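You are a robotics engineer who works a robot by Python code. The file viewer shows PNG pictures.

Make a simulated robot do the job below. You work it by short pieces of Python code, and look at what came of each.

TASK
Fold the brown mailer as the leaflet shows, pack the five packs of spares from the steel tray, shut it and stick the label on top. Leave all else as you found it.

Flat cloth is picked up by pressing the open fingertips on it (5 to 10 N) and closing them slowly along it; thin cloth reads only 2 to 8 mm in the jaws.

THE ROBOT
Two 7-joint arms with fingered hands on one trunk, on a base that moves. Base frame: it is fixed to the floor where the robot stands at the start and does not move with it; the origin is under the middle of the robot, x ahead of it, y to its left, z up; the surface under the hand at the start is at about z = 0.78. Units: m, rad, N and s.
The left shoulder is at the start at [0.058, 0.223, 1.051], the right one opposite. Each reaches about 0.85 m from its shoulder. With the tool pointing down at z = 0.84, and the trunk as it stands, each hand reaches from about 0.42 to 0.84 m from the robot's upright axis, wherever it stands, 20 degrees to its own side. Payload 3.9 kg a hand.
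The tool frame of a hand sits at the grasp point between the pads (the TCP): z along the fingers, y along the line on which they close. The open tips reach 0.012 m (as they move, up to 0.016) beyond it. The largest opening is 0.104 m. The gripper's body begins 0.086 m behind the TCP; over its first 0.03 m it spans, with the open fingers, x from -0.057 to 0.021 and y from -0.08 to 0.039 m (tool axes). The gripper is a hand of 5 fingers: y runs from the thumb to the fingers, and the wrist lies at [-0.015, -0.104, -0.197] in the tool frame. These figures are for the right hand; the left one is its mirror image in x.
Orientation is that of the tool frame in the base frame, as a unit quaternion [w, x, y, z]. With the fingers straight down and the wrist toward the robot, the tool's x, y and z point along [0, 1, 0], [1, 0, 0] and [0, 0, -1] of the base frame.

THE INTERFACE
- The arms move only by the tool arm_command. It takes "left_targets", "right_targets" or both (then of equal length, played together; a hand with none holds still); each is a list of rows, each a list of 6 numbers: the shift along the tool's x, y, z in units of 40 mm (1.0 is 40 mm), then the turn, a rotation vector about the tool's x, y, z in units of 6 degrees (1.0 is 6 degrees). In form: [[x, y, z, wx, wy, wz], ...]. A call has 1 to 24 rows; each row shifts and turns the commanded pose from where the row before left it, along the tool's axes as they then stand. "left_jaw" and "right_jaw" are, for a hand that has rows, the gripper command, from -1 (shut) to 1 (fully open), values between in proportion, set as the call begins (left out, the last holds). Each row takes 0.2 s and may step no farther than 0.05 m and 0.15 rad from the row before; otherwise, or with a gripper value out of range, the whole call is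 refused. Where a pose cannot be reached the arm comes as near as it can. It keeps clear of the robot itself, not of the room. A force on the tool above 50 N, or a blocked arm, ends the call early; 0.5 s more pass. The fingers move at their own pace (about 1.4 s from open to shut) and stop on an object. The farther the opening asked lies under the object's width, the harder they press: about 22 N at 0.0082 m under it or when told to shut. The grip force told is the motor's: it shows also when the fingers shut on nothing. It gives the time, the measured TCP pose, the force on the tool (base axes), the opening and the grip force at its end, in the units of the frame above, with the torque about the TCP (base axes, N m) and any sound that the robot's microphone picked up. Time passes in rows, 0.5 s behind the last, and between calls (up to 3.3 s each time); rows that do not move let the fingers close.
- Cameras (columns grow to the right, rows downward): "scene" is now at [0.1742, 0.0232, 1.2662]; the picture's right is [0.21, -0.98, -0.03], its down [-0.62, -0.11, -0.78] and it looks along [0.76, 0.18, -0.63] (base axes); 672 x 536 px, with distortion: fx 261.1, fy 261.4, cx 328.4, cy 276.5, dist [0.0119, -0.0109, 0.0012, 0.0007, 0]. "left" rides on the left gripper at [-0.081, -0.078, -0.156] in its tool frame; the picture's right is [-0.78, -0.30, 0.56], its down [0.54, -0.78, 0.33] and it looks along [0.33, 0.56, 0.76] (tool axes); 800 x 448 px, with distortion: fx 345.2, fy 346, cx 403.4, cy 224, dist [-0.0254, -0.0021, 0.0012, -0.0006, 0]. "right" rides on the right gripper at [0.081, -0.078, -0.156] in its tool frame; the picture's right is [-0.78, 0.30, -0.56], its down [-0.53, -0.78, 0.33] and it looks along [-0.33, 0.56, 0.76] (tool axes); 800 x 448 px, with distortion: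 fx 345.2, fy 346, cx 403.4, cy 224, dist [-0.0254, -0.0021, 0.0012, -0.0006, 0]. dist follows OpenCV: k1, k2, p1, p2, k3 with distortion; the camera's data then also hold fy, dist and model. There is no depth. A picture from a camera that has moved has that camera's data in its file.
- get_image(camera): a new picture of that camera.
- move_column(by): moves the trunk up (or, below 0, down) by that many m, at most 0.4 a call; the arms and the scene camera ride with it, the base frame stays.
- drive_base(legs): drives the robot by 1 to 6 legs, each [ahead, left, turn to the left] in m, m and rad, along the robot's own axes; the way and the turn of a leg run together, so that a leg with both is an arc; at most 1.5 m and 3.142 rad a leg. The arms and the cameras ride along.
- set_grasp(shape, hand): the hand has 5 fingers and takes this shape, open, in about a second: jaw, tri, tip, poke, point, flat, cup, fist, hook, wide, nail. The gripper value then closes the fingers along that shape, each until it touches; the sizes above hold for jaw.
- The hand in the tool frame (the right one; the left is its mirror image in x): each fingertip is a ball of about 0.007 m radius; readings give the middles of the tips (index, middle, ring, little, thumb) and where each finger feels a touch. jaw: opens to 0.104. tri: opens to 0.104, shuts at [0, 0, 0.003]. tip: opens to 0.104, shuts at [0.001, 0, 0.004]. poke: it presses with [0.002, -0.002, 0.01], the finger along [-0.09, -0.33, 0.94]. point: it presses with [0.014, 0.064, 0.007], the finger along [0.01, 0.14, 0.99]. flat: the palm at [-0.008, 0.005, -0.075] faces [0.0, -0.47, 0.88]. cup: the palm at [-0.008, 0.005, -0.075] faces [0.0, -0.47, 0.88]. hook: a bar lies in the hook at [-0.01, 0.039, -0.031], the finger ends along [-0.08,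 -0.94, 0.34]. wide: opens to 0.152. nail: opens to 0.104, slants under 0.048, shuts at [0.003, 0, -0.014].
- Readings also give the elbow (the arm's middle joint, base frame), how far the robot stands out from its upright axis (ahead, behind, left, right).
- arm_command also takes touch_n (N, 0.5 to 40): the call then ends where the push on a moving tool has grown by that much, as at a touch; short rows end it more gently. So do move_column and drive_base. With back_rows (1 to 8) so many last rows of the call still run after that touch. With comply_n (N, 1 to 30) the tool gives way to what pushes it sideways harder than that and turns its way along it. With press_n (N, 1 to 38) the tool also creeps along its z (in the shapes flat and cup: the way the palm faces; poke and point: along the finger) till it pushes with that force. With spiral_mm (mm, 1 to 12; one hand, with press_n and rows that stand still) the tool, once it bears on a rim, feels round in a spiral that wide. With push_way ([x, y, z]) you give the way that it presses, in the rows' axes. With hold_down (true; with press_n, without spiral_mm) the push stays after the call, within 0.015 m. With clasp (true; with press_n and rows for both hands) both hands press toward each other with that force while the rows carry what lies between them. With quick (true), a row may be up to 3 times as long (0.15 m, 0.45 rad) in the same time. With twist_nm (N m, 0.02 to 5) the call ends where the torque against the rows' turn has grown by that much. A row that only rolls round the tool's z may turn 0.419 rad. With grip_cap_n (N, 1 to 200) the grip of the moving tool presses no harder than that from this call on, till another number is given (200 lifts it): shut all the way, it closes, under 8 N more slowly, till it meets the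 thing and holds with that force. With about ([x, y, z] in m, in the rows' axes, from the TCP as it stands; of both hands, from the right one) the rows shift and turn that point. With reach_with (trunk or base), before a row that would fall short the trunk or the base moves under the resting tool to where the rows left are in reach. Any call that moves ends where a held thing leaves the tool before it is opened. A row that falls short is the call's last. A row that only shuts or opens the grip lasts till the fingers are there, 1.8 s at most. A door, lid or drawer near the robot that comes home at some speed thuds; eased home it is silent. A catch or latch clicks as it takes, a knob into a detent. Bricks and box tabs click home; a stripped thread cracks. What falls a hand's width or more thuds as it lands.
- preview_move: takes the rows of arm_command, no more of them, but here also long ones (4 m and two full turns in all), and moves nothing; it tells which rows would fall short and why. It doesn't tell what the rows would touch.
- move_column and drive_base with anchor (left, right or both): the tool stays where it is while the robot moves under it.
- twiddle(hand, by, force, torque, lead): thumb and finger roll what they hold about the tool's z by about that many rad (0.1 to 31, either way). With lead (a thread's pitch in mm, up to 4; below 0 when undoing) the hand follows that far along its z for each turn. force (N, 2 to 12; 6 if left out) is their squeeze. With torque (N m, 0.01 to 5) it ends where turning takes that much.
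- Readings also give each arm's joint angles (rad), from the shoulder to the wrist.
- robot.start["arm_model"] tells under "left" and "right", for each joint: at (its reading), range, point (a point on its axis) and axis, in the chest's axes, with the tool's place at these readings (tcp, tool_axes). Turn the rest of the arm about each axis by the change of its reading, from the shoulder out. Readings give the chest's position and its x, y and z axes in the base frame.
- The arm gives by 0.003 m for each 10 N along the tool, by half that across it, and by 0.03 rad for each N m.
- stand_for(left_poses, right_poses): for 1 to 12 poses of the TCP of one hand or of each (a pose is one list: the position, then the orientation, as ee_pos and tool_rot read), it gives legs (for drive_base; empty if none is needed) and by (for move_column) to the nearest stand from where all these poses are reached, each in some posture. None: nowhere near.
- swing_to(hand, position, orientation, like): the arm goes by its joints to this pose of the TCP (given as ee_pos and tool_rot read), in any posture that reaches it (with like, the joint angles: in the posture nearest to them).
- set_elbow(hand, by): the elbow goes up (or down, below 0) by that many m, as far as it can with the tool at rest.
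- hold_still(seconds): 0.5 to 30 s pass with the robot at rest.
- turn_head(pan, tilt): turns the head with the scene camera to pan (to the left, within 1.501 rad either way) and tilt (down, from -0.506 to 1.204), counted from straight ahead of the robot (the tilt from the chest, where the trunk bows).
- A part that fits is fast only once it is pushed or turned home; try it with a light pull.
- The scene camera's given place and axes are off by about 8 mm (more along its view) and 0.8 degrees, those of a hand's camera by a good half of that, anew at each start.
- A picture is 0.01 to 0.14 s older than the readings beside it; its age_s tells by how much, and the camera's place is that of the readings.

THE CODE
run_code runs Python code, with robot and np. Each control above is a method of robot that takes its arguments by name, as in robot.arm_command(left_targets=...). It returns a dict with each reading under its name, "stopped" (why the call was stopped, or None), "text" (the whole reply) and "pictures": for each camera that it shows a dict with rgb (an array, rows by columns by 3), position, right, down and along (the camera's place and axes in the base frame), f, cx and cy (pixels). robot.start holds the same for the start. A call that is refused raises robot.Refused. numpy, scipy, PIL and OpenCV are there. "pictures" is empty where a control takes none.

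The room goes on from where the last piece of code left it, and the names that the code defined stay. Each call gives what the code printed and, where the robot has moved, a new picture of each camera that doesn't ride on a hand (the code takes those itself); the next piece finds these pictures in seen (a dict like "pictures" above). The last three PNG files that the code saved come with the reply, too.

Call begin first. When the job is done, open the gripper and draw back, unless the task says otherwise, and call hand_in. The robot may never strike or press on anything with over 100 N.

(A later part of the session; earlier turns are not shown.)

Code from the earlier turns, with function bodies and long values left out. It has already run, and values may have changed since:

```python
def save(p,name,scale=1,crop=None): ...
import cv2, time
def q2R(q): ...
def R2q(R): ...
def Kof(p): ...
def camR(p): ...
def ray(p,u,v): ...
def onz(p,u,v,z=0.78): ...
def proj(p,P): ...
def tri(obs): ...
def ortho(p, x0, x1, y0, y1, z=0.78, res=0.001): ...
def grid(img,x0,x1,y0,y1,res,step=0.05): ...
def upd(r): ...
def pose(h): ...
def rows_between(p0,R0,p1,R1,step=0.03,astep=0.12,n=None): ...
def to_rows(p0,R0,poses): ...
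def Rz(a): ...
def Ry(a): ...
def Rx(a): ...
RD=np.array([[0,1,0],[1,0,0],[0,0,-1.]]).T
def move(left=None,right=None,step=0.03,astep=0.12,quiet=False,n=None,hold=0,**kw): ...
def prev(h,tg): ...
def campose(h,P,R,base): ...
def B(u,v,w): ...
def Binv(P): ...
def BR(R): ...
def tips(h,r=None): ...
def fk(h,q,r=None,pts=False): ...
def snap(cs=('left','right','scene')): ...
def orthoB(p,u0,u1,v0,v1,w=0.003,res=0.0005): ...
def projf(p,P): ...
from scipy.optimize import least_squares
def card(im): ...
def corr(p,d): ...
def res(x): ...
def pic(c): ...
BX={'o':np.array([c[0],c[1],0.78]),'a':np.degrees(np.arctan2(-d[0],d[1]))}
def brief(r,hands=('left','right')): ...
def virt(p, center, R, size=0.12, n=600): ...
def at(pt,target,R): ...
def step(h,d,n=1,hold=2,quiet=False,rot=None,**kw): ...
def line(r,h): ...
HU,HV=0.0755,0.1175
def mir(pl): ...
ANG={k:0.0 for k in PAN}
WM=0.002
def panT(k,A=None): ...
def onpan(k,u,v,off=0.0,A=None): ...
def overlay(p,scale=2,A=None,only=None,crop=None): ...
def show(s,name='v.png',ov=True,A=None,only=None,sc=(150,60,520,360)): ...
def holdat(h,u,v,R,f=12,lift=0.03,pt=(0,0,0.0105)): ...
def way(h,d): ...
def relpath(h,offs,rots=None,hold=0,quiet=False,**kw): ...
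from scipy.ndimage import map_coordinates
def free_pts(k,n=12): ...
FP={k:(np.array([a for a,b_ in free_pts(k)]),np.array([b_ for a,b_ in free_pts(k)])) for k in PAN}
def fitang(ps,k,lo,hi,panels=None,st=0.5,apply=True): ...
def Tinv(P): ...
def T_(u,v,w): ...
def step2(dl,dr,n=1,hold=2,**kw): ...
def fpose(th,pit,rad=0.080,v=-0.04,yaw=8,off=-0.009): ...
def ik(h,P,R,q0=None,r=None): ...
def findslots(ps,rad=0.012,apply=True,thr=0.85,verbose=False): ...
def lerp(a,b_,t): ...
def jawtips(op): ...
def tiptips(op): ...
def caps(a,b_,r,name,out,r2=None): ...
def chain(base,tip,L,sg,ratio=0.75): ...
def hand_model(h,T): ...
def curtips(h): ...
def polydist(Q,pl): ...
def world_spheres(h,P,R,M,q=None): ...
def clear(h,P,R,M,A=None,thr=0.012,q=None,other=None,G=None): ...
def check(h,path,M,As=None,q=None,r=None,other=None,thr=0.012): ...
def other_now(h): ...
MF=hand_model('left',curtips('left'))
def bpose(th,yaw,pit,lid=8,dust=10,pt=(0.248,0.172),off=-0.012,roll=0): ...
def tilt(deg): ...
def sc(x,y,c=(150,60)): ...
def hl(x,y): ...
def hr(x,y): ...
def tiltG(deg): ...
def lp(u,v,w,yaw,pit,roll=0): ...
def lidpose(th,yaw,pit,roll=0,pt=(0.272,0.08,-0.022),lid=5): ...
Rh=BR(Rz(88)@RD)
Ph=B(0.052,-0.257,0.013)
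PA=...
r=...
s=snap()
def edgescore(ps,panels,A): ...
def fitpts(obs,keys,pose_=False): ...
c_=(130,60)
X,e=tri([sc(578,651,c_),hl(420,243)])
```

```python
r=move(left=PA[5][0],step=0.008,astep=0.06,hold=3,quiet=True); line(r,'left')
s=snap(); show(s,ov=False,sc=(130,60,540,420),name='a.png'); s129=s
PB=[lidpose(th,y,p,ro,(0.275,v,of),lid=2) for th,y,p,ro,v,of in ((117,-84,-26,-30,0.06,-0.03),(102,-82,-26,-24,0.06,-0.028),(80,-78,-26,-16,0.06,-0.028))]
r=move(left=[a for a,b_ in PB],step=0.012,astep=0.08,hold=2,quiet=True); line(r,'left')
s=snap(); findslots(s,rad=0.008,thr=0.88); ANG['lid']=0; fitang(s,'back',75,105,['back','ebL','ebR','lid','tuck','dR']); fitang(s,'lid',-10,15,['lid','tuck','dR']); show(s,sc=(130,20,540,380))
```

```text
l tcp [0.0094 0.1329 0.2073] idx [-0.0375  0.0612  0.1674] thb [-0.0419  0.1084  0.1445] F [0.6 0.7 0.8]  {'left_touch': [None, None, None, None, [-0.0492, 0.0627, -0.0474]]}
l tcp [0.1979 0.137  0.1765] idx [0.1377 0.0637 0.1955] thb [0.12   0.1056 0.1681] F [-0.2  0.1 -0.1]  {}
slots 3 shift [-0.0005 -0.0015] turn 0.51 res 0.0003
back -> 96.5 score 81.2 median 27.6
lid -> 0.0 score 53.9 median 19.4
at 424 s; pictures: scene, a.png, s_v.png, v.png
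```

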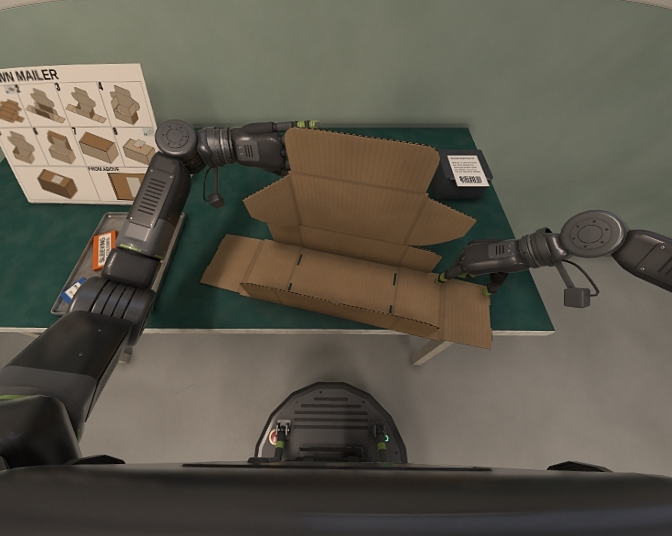

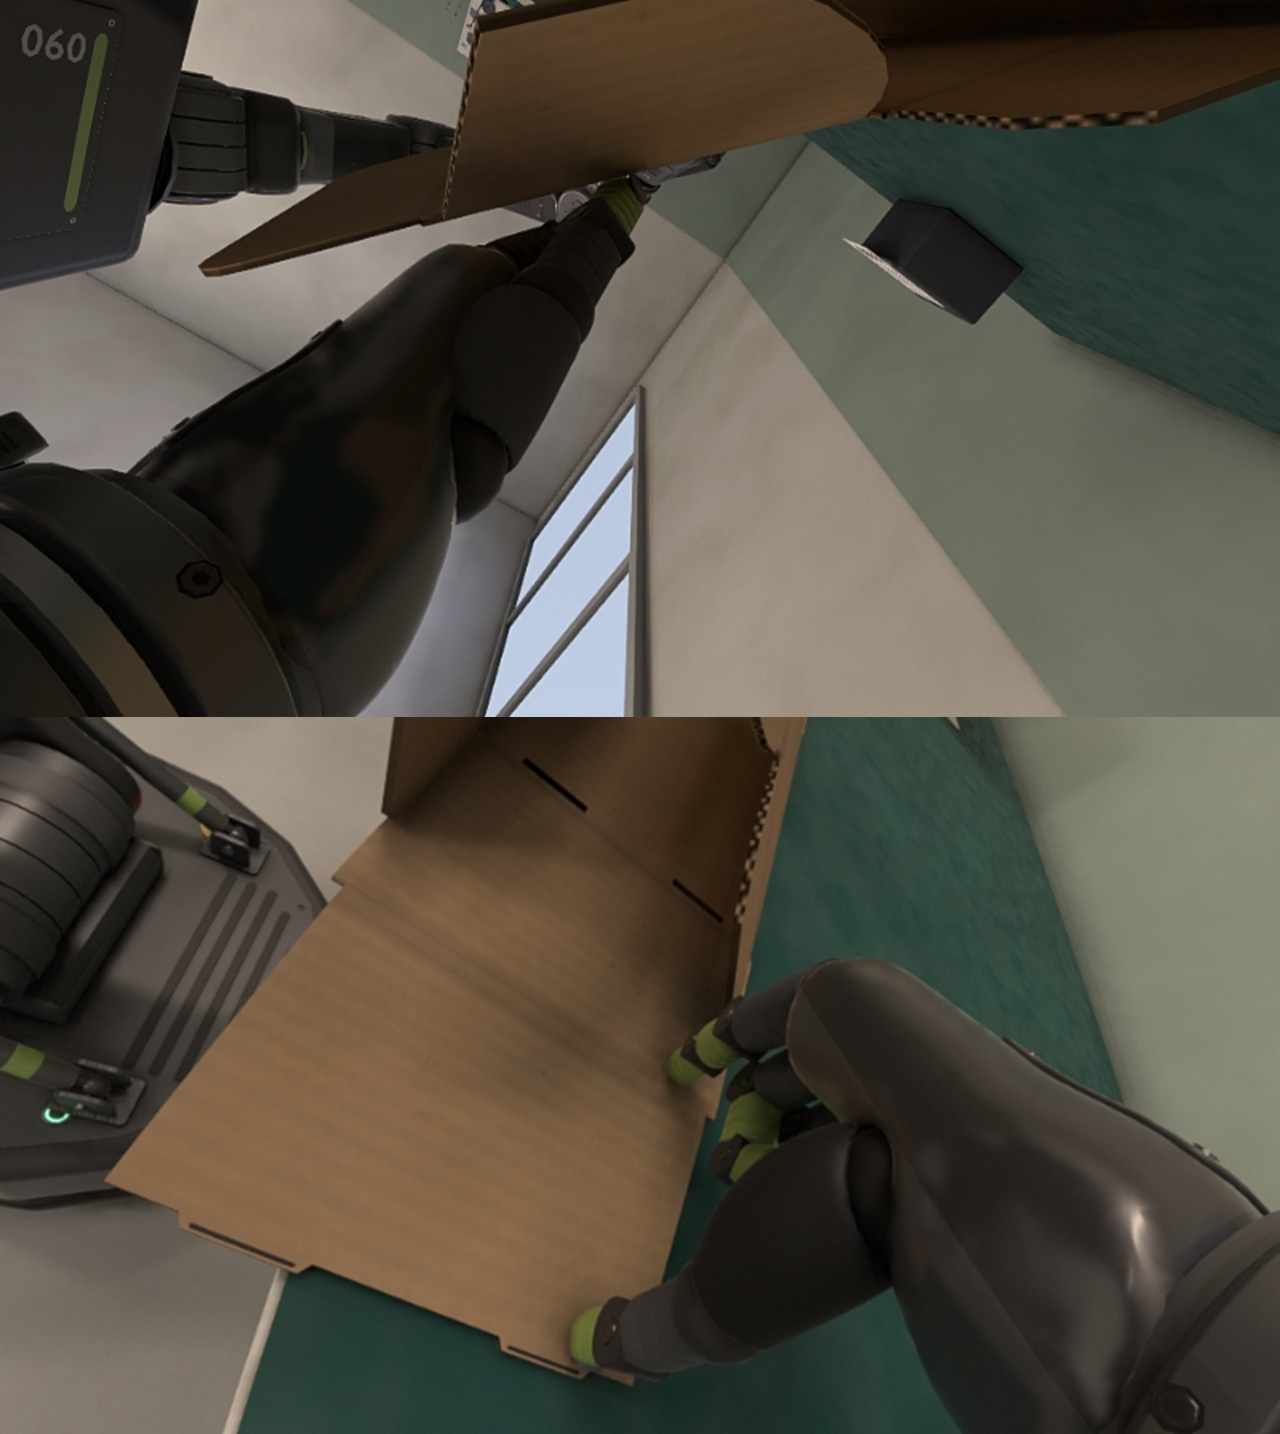

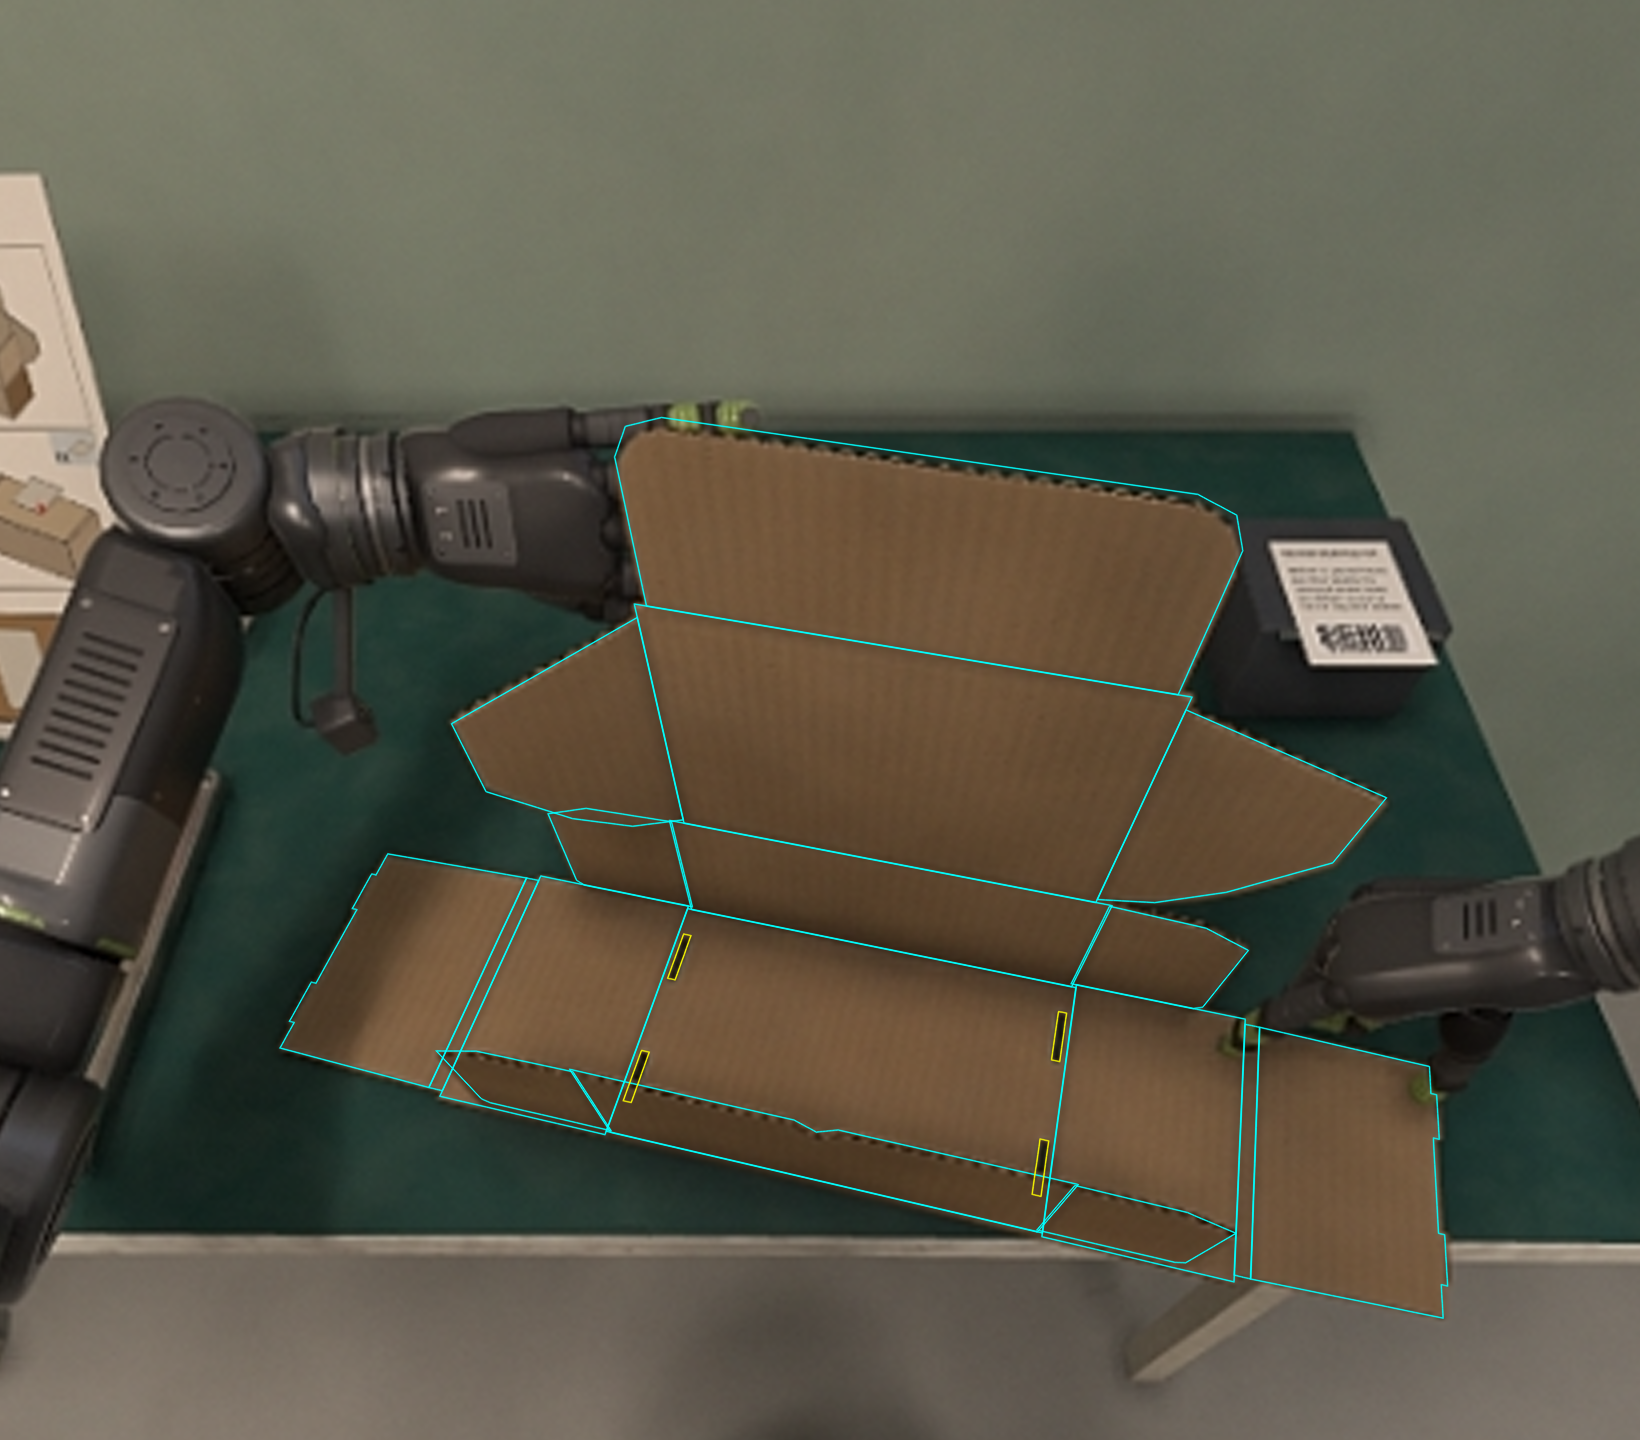

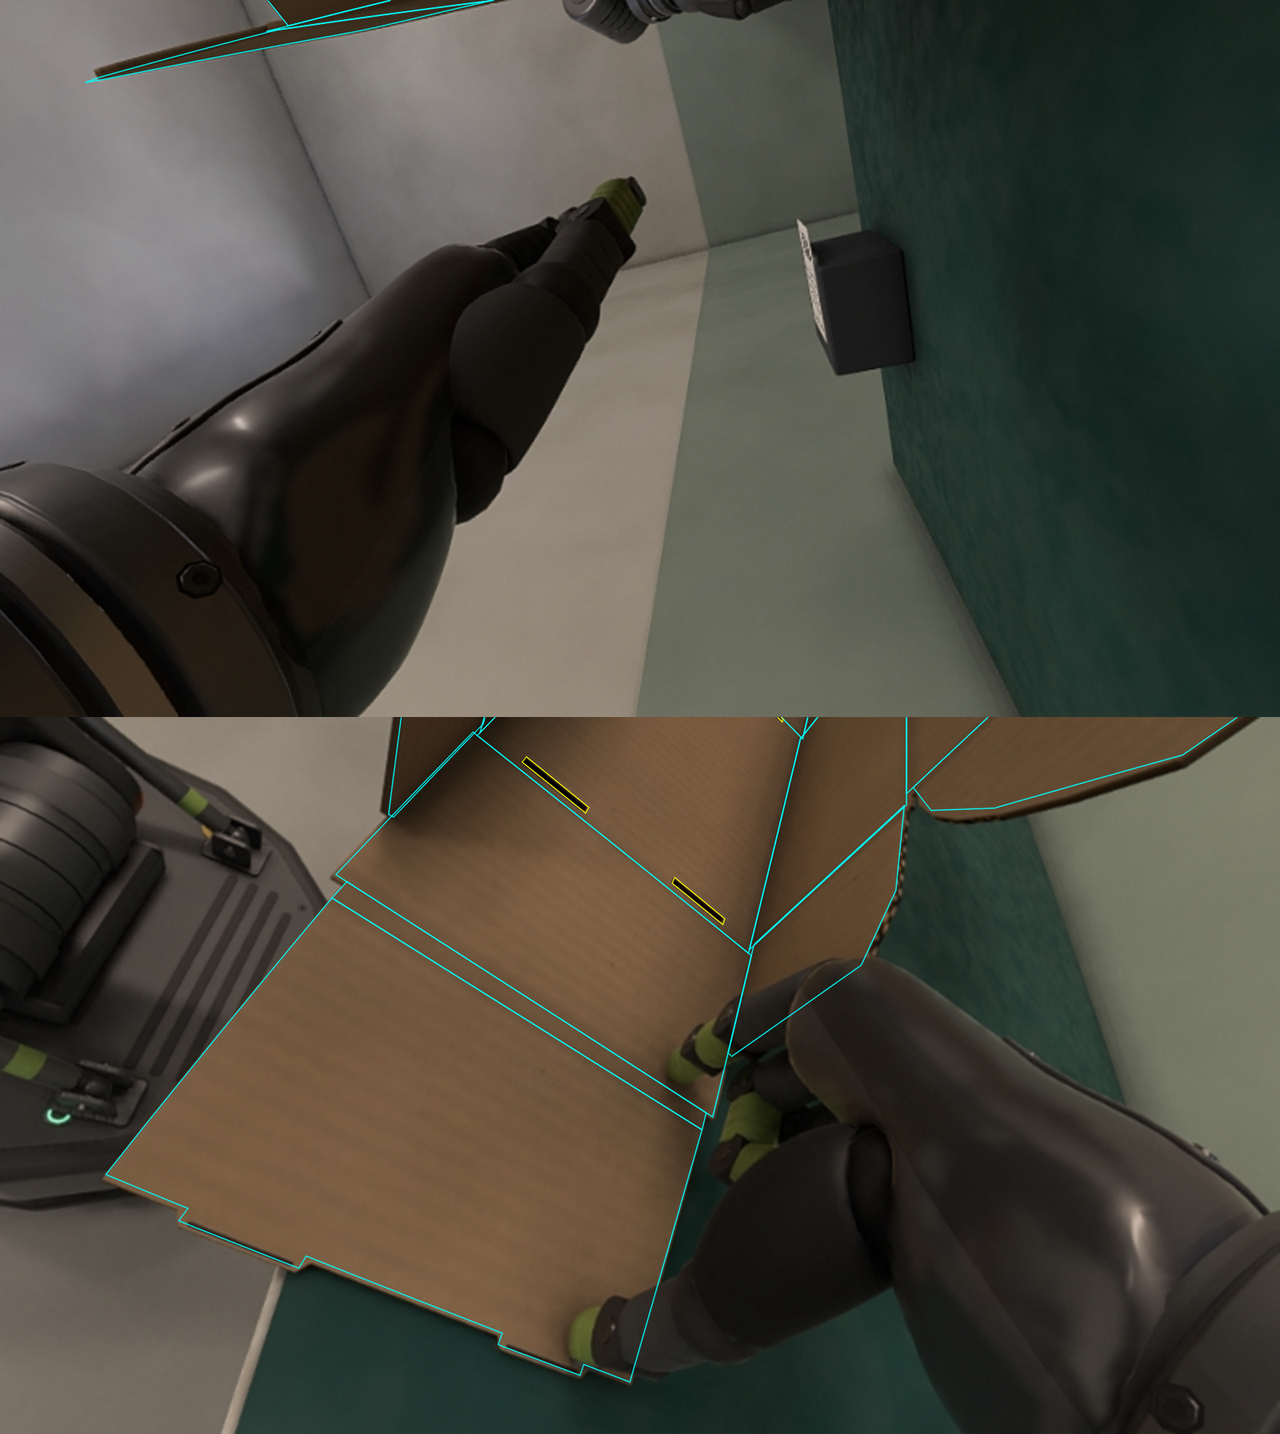

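```python
P,R=pose('left'); MPl=hand_model('left','poke')
pth=[(P+Rz(BX['a'])@np.array([-0.01,0.085,0.10]),R),(B(0.03,0.24,0.30),R),(B(-0.03,0.24,0.24),BR(Rz(-60)@Ry(-35)@RD))]
check('left',pth,MF,thr=0.02)
def polypath(h,pts,step=0.02,astep=0.15):
    out=[];last=pose(h)
    for t in pts: out+=rows_between(*last,*t,step,astep); last=t
    return out
def checkpath(h,pts,M,thr=0.015,other=None,A=None):
    q=None; bad=0
    for i,(P,R) in enumerate(polypath(h,pts)):
        q,e1,e2=ik(h,P,R,q); c=clear(h,P,R,M,A,thr=thr,q=q,other=other)
        if c or e1>0.002 or e2>0.02: print(' ',i,Binv(P).round(3),'IK! %.3f %.2f %s'%(e1,e2,q.round(1)) if e1>0.002 or e2>0.02 else '',c); bad+=1
    print('path checked,',bad,'remarks; end q',q.round(2)); return bad
checkpath('left',pth,MF)
```

```text
0 [0.19  0.222 0.276] ok [ 1.1  0.5 -0.4  1.2  2.  -1.3 -2.2] 
1 [0.03 0.24 0.3 ] ok [ 0.7  0.8 -0.   1.8  2.2 -1.3 -2. ] 
2 [-0.03  0.24  0.24] ok [ 0.6  1.2 -0.2  1.9  2.3 -1.  -0.9] 
path checked, 0 remarks; end q [ 0.6   1.21 -0.27  1.95  2.29 -1.03 -0.9 ]
at 424 s; pictures: none, as the robot has not moved
```

```python
r=move(left=pth,quiet=True); line(r,'left')
r=upd(robot.set_grasp(shape='poke',hand='left'))
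PK={'left':np.array([-0.0025,0,0.003]),'right':np.array([0.0025,0,0.003])}
def dpose(bk,dl,off=0.008,yaw=-40,pit=-60):
    A=dict(ANG,back=bk,dL=dl); return at(PK['left'],B(*onpan('dL',0.245,0.176,off,A)),BR(Rz(yaw)@Ry(pit)@RD)),A
PA=[dpose(96,32,0.03),dpose(96,32),dpose(88,15),dpose(82,-5),dpose(78,-15)]
check('left',[a for a,b_ in PA],MPl,[b_ for a,b_ in PA])
for p_,A in PA[:4]:
    r=move(left=p_,step=0.01,hold=2,quiet=True); line(r,'left')
s=snap(); A0=dict(ANG); fitang(s,'back',70,100,['back','ebL','ebR','lid','tuck','dR']); fitang(s,'lid',-15,15,['lid','tuck','dR']); fitang(s,'dL',-40,40)
r=move(left=PA[0][0],step=0.015,hold=2,quiet=True)
s=snap(); ANG['lid']=0; fitang(s,'back',70,100,['back','ebL','ebR','lid','tuck','dR']); fitang(s,'lid',-15,15,['lid','tuck','dR']); fitang(s,'dL',-40,40);show(s,sc=(130,20,540,380))
```

```text
l tcp [-0.032   0.2358  0.2393] idx [-0.0087  0.1742  0.3101] thb [-0.056   0.1985  0.3111] F [-0.1  0.7 -0.5]  {}
0 [-0.004  0.153  0.166] ok [ 0.   0.8 -0.2  2.2  2.1 -0.4 -1.2] ring1/dL:4 ring2/dL:5 middle1/dL:9 middle2/dL:10
1 [0.014 0.165 0.168] ok [ 0.1  0.8 -0.2  2.1  2.1 -0.4 -1.2] middle2/dL:-7 middle1/dL:-4 index3/dL:-0 index2/dL:2 middle3/dL:4 index1/dL:7 ring1/dL:10
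2 [0.055 0.175 0.174] ok [ 0.3  0.8 -0.2  2.   2.1 -0.5 -1.1] middle1/dL:-1 index3/dL:-0 middle2/dL:0 index2/dL:6 ring1/dL:9 ring2/dL:10 middle3/dL:11
3 [0.097 0.18  0.172] ok [ 0.4  0.7 -0.3  1.8  2.1 -0.5 -1.2] index3/dL:-0 middle1/dL:8 index2/dL:9 middle2/dL:9
4 [0.12  0.179 0.167] ok [ 0.5  0.6 -0.3  1.8  2.  -0.5 -1.2] index3/dL:-0 index2/dL:10
l tcp [-0.0015  0.1538  0.1657] idx [-0.0015  0.1504  0.165 ] thb [-0.0334  0.1727  0.184 ] F [ 0.1 -0.  -0. ]  {}
l tcp [0.0138 0.1667 0.1692] idx [0.0138 0.1633 0.1686] thb [-0.0181  0.1857  0.1872] F [0.3 0.3 0.1]  {}
l tcp [0.0555 0.1745 0.1734] idx [0.0555 0.1711 0.1727] thb [0.0235 0.1933 0.1916] F [ 0.1  0.1 -0.1]  {}
l tcp [0.0974 0.1798 0.1692] idx [0.0974 0.1764 0.1685] thb [0.0653 0.1986 0.1874] F [ 0.2 -0.1 -0.1]  {}
back -> 70.0 score 95.5 median 31.6
lid -> -1.0 score 62.6 median 38.3
dL -> 17.5 score 19.6 median 9.0
back -> 77.0 score 111.7 median 51.8
lid -> 0.0 score 68.2 median 30.9
dL -> 28.5 score 18.1 median 6.5
at 440 s; pictures: scene, s_v.png, v.png
```

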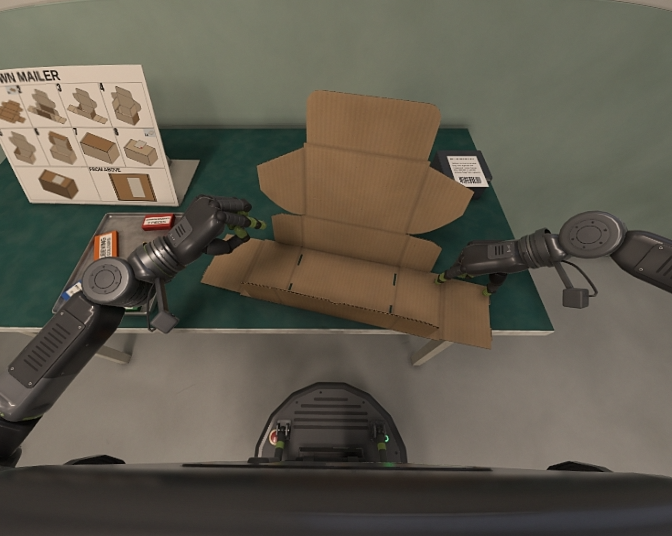

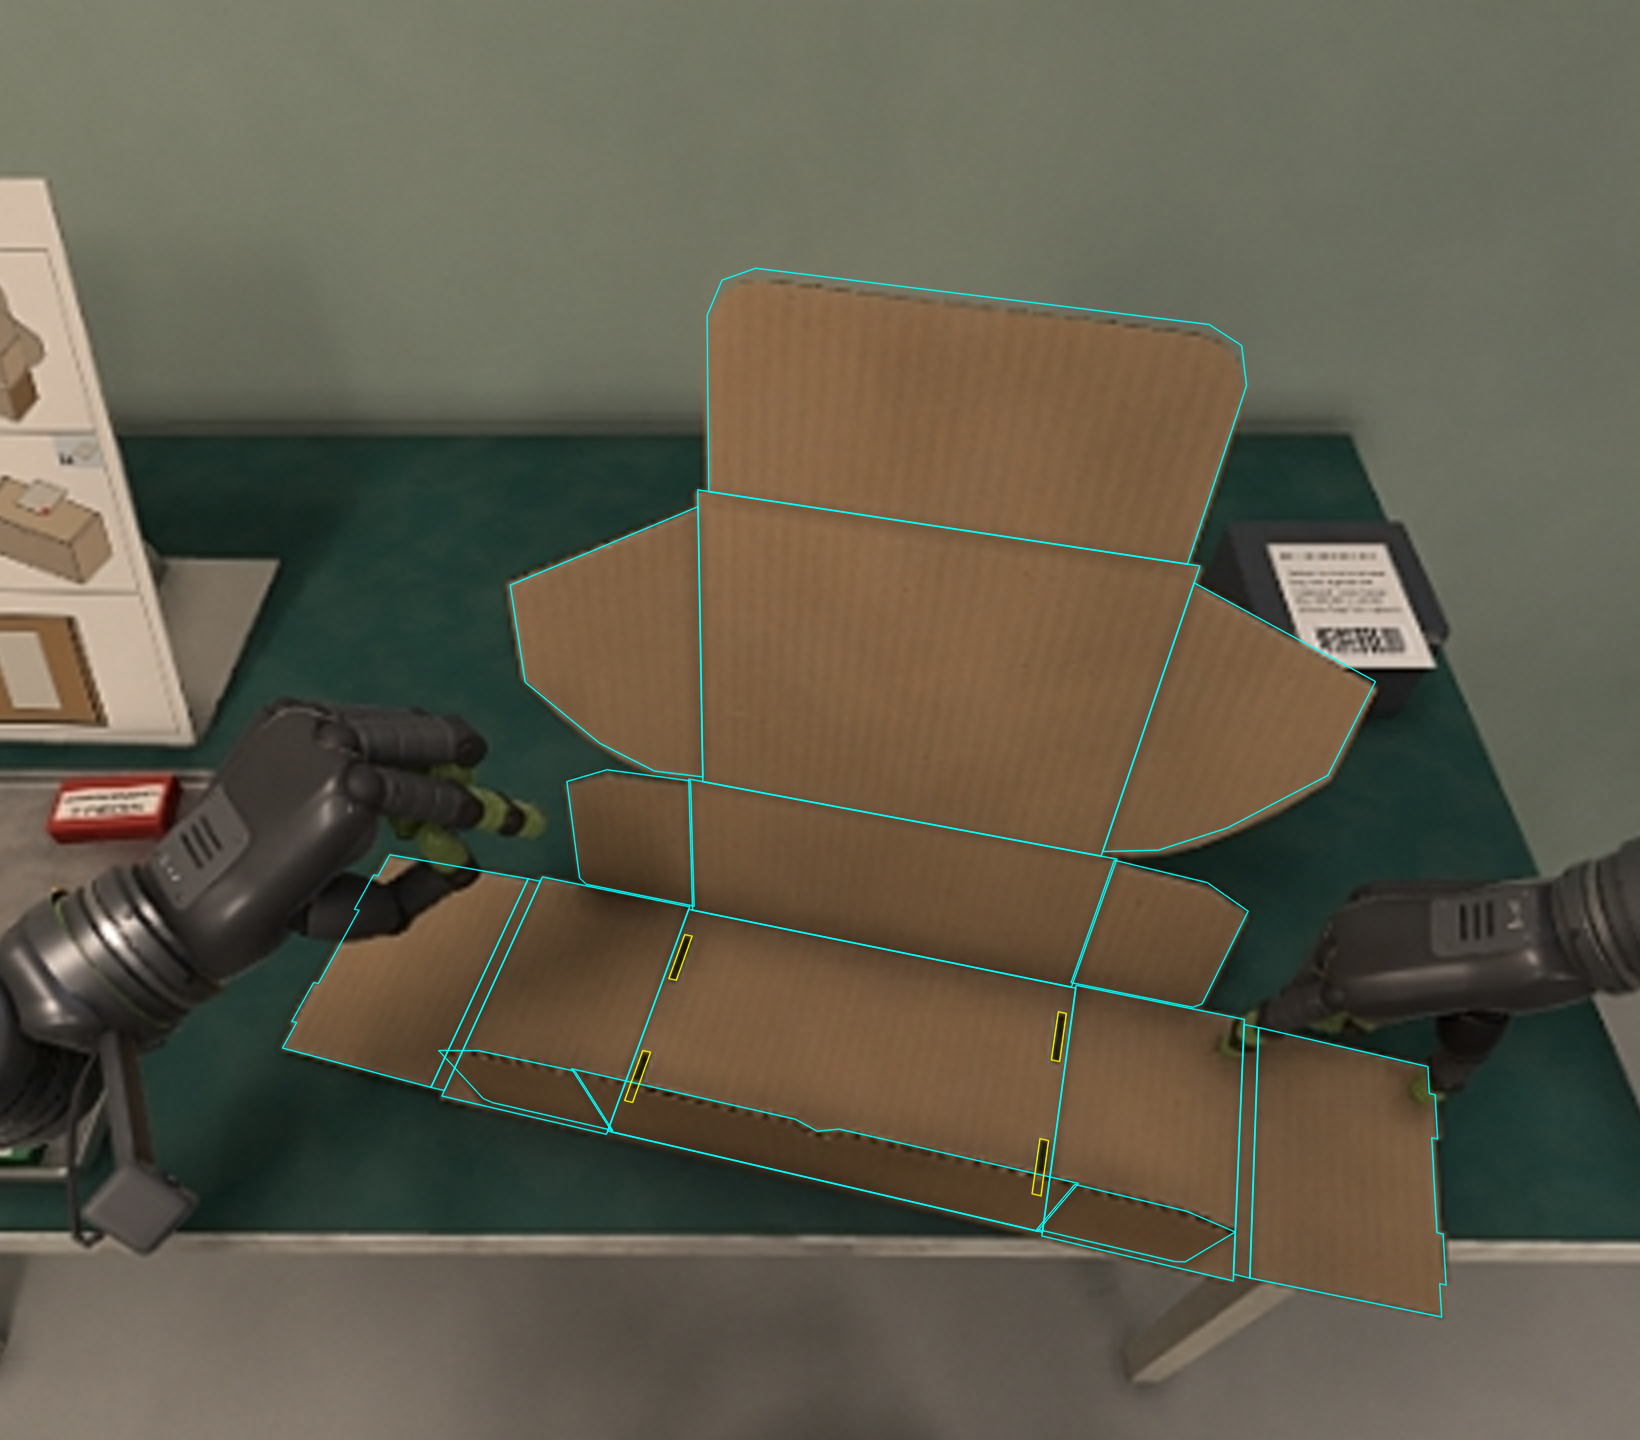

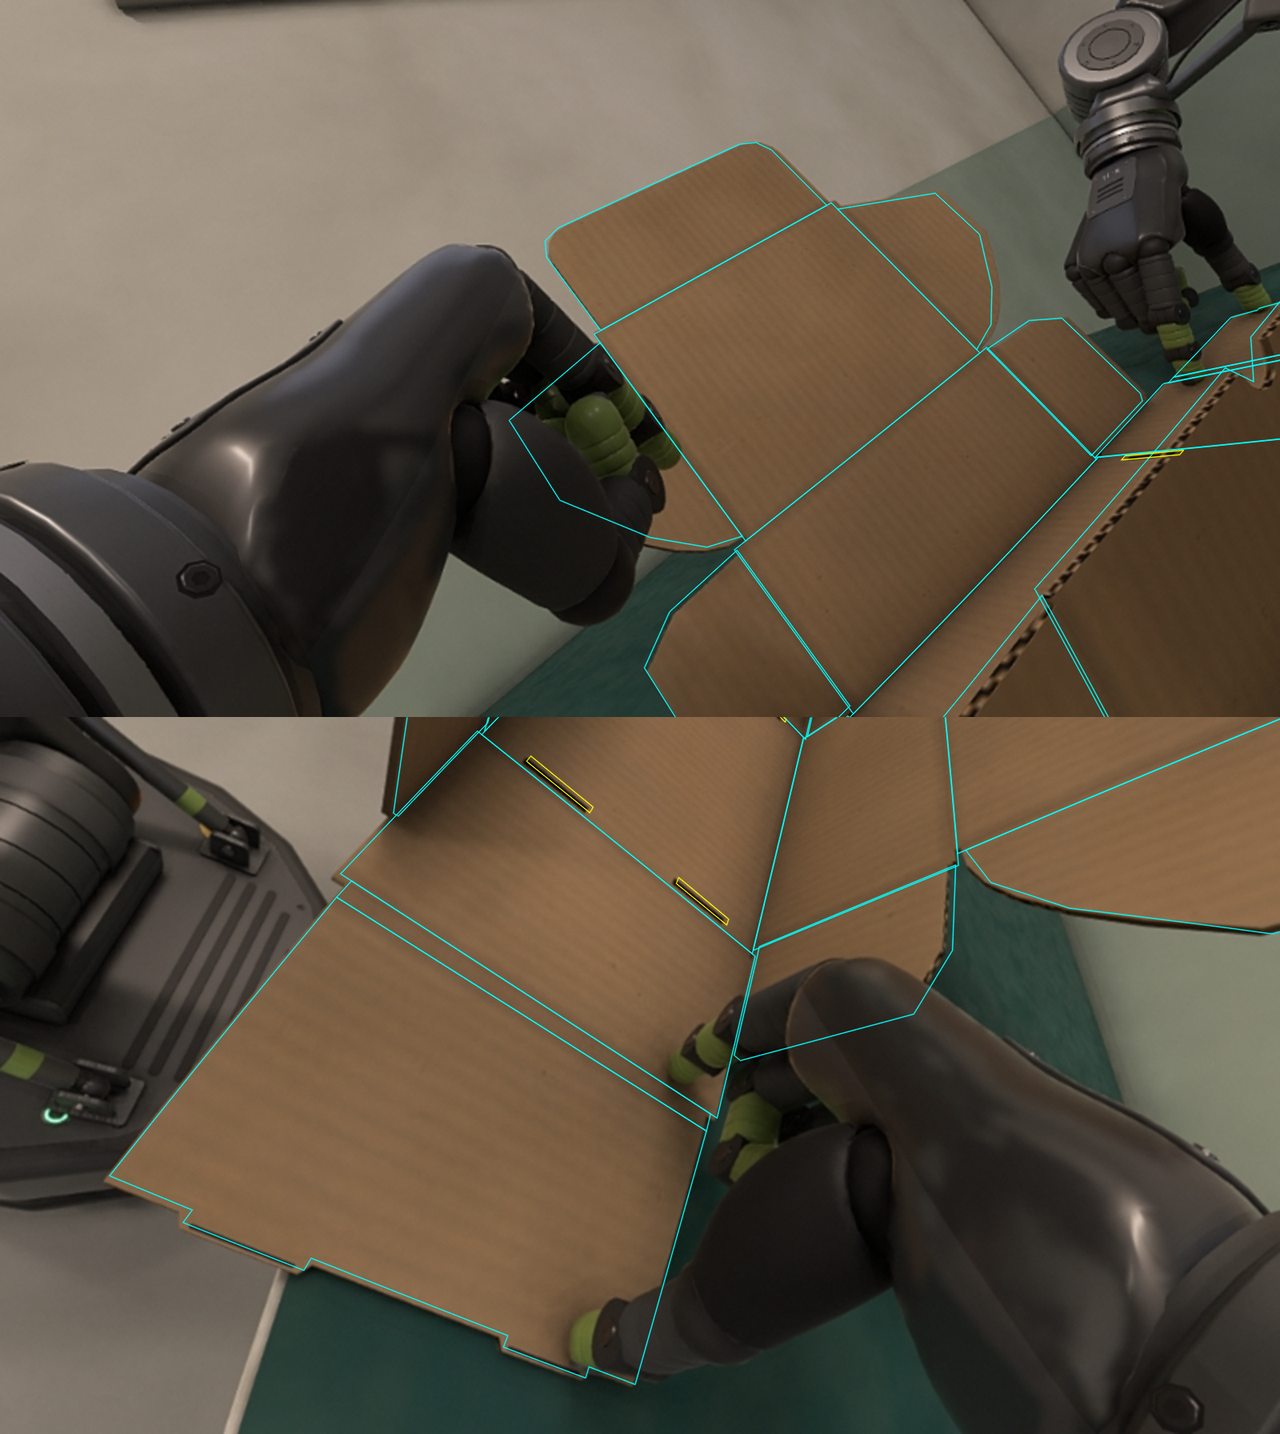

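```python
findslots(s,rad=0.006,thr=0.88)
def fpk(th,off=-0.0085,yaw=-62,pit=-8,v=-0.075):
    A=dict(ANG,front=th); return at(PK['left'],B(*onpan('front',-HU-0.083,v,off,A)),BR(Rz(yaw)@Ry(pit)@RD)),A
PA=[fpk(83,-0.025),fpk(95),fpk(110),fpk(122),fpk(133)]
pre=[(B(-0.06,0.10,0.19),BR(Rz(-55)@Ry(-25)@RD)),(PA[0][0][0]+[0,0,0.06],PA[0][0][1])]
checkpath('left',pre+[PA[0][0]],MPl,other=other_now('right'))
check('left',[a for a,b_ in PA],MPl,[b_ for a,b_ in PA],other=other_now('right'))
```

```text
slots 3 shift [-0.0009 -0.0004] turn -0.19 res 0.001
  17 [-0.108 -0.073  0.084]  middle1/front:11 middle2/front:12 index2/front:13 middle3/front:14 index3/front:14
path checked, 1 remarks; end q [ 0.97  0.43 -1.24  2.36  0.81 -1.27  0.39]
0 [-0.108 -0.073  0.084] ok [ 0.5  0.2 -0.9  2.4  0.7 -1.6  0. ] middle2/front:11 middle1/front:12
1 [-0.075 -0.073  0.088] ok [ 0.6  0.2 -0.8  2.3  0.7 -1.6 -0. ] index2/front:-0 index3/front:0 middle2/front:12
2 [-0.053 -0.073  0.086] ok [ 0.6  0.2 -0.8  2.2  0.8 -1.6 -0.1] index3/front:0 index2/front:4
3 [-0.037 -0.073  0.08 ] ok [ 0.6  0.1 -0.8  2.1  0.8 -1.5 -0.1] index3/front:0 index2/front:7
4 [-0.023 -0.073  0.071] ok [ 0.6  0.1 -0.8  2.1  0.8 -1.5 -0.1] index3/front:0 index2/front:9
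at 440 s; pictures: none, as the robot has not moved
```

```python
s=snap(['left','right','scene'])
show(s,'s',ov=True)
print(ANG)
print(pose('left'),pose('right'))
import inspect
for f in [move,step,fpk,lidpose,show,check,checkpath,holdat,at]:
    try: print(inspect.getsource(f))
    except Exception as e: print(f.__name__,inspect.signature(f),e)
print(pre,PA)
```

```text
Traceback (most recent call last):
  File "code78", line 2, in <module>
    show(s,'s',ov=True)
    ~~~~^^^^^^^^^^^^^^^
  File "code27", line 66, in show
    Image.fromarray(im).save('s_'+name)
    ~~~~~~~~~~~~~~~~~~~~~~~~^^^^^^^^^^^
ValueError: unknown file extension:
at 440 s; pictures: none, as the robot has not moved
```

```python
show(s,'v.png')
print(ANG)
print(pose('left'),pose('right'))
print(pre,PA)
```

```text
{'base': 0.0, 'front': 83.5, 'back': 77.0, 'lid': 0.0, 'tuck': 0.0, 'efL': 0.0, 'ebL': 0.0, 'dL': 28.5, 'oL': 0.0, 'sL': 0.0, 'iL': 0.0, 'efR': 0.0, 'ebR': 0.0, 'dR': 0.0, 'oR': 0.0, 'sR': 0.0, 'iR': 0.0}
(array([0.4691, 0.3616, 0.9481]), array([[ 0.89053174,  0.22549726,  0.39510025],
       [ 0.45491495, -0.44593795, -0.77083833],
       [ 0.00236827,  0.86619301, -0.49970397]])) (array([ 0.3611, -0.0379,  0.7928]), array([[-9.01392703e-01,  4.32940038e-01,  7.35654438e-03],
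       [ 4.32924036e-01,  9.01422705e-01, -3.72627574e-03],
       [-8.24461010e-03, -1.74012877e-04, -9.99965997e-01]]))
[(array([0.39856789, 0.33320584, 0.97      ]), array([[ 0.97941536,  0.18294301,  0.08530773],
       [ 0.20185528, -0.88765177, -0.41391882],
       [ 0.        ,  0.42261826, -0.90630779]])), (array([0.28535531, 0.19315325, 0.9243054 ]), array([[ 0.99671492,  0.08020178,  0.01127163],
       [ 0.08098997, -0.98701496, -0.13871591],
       [ 0.        ,  0.1391731 , -0.99026807]]))] [((array([0.28535531, 0.19315325, 0.8643054 ]), array([[ 0.99671492,  0.08020178,  0.01127163],
       [ 0.08098997, -0.98701496, -0.13871591],
       [ 0.        ,  0.1391731 , -0.99026807]])), {'base': 0.0, 'front': 83, 'back': 77.0, 'lid': 0.0, 'tuck': 0.0, 'efL': 0.0, 'ebL': 0.0, 'dL': 28.5, 'oL': 0.0, 'sL': 0.0, 'iL': 0.0, 'efR': 0.0, 'ebR': 0.0, 'dR': 0.0, 'oR': 0.0, 'sR': 0.0, 'iR': 0.0}), ((array([0.31628974, 0.17979587, 0.86839579]), array([[ 0.99671492,  0.08020178,  0.01127163],
       [ 0.08098997, -0.98701496, -0.13871591],
       [ 0.        ,  0.1391731 , -0.99026807]])), {'base': 0.0, 'front': 95, 'back': 77.0, 'lid': 0.0, 'tuck': 0.0, 'efL': 0.0, 'ebL': 0.0, 'dL': 28.5, 'oL': 0.0, 'sL': 0.0, 'iL': 0.0, 'efR': 0.0, 'ebR': 0.0, 'dR': 0.0, 'oR': 0.0, 'sR': 0.0, 'iR': 0.0}), ((array([0.33615126, 0.17121973, 0.86587246]), array([[ 0.99671492,  0.08020178,  0.01127163],
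       [ 0.08098997, -0.98701496, -0.13871591],
       [ 0.        ,  0.1391731 , -0.99026807]])), {'base': 0.0, 'front': 110, 'back': 77.0, 'lid': 0.0, 'tuck': 0.0, 'efL': 0.0, 'ebL': 0.0, 'dL': 28.5, 'oL': 0.0, 'sL': 0.0, 'iL': 0.0, 'efR': 0.0, 'ebR': 0.0, 'dR': 0.0, 'oR': 0.0, 'sR': 0.0, 'iR': 0.0}), ((array([0.35118429, 0.16472851, 0.85986311]), array([[ 0.99671492,  0.08020178,  0.01127163],
       [ 0.08098997, -0.98701496, -0.13871591],
       [ 0.        ,  0.1391731 , -0.99026807]])), {'base': 0.0, 'front': 122, 'back': 77.0, 'lid': 0.0, 'tuck': 0.0, 'efL': 0.0, 'ebL': 0.0, 'dL': 28.5, 'oL': 0.0, 'sL': 0.0, 'iL': 0.0, 'efR': 0.0, 'ebR': 0.0, 'dR': 0.0, 'oR': 0.0, 'sR': 0.0, 'iR': 0.0}), ((array([0.36368332, 0.15933147, 0.85147015]), array([[ 0.99671492,  0.08020178,  0.01127163],
       [ 0.08098997, -0.98701496, -0.13871591],
       [ 0.        ,  0.1391731 , -0.99026807]])), {'base': 0.0, 'front': 133, 'back': 77.0, 'lid': 0.0, 'tuck': 0.0, 'efL': 0.0, 'ebL': 0.0, 'dL': 28.5, 'oL': 0.0, 'sL': 0.0, 'iL': 0.0, 'efR': 0.0, 'ebR': 0.0, 'dR': 0.0, 'oR': 0.0, 'sR': 0.0, 'iR': 0.0})]
at 440 s; pictures: s_v.png, v.png
```

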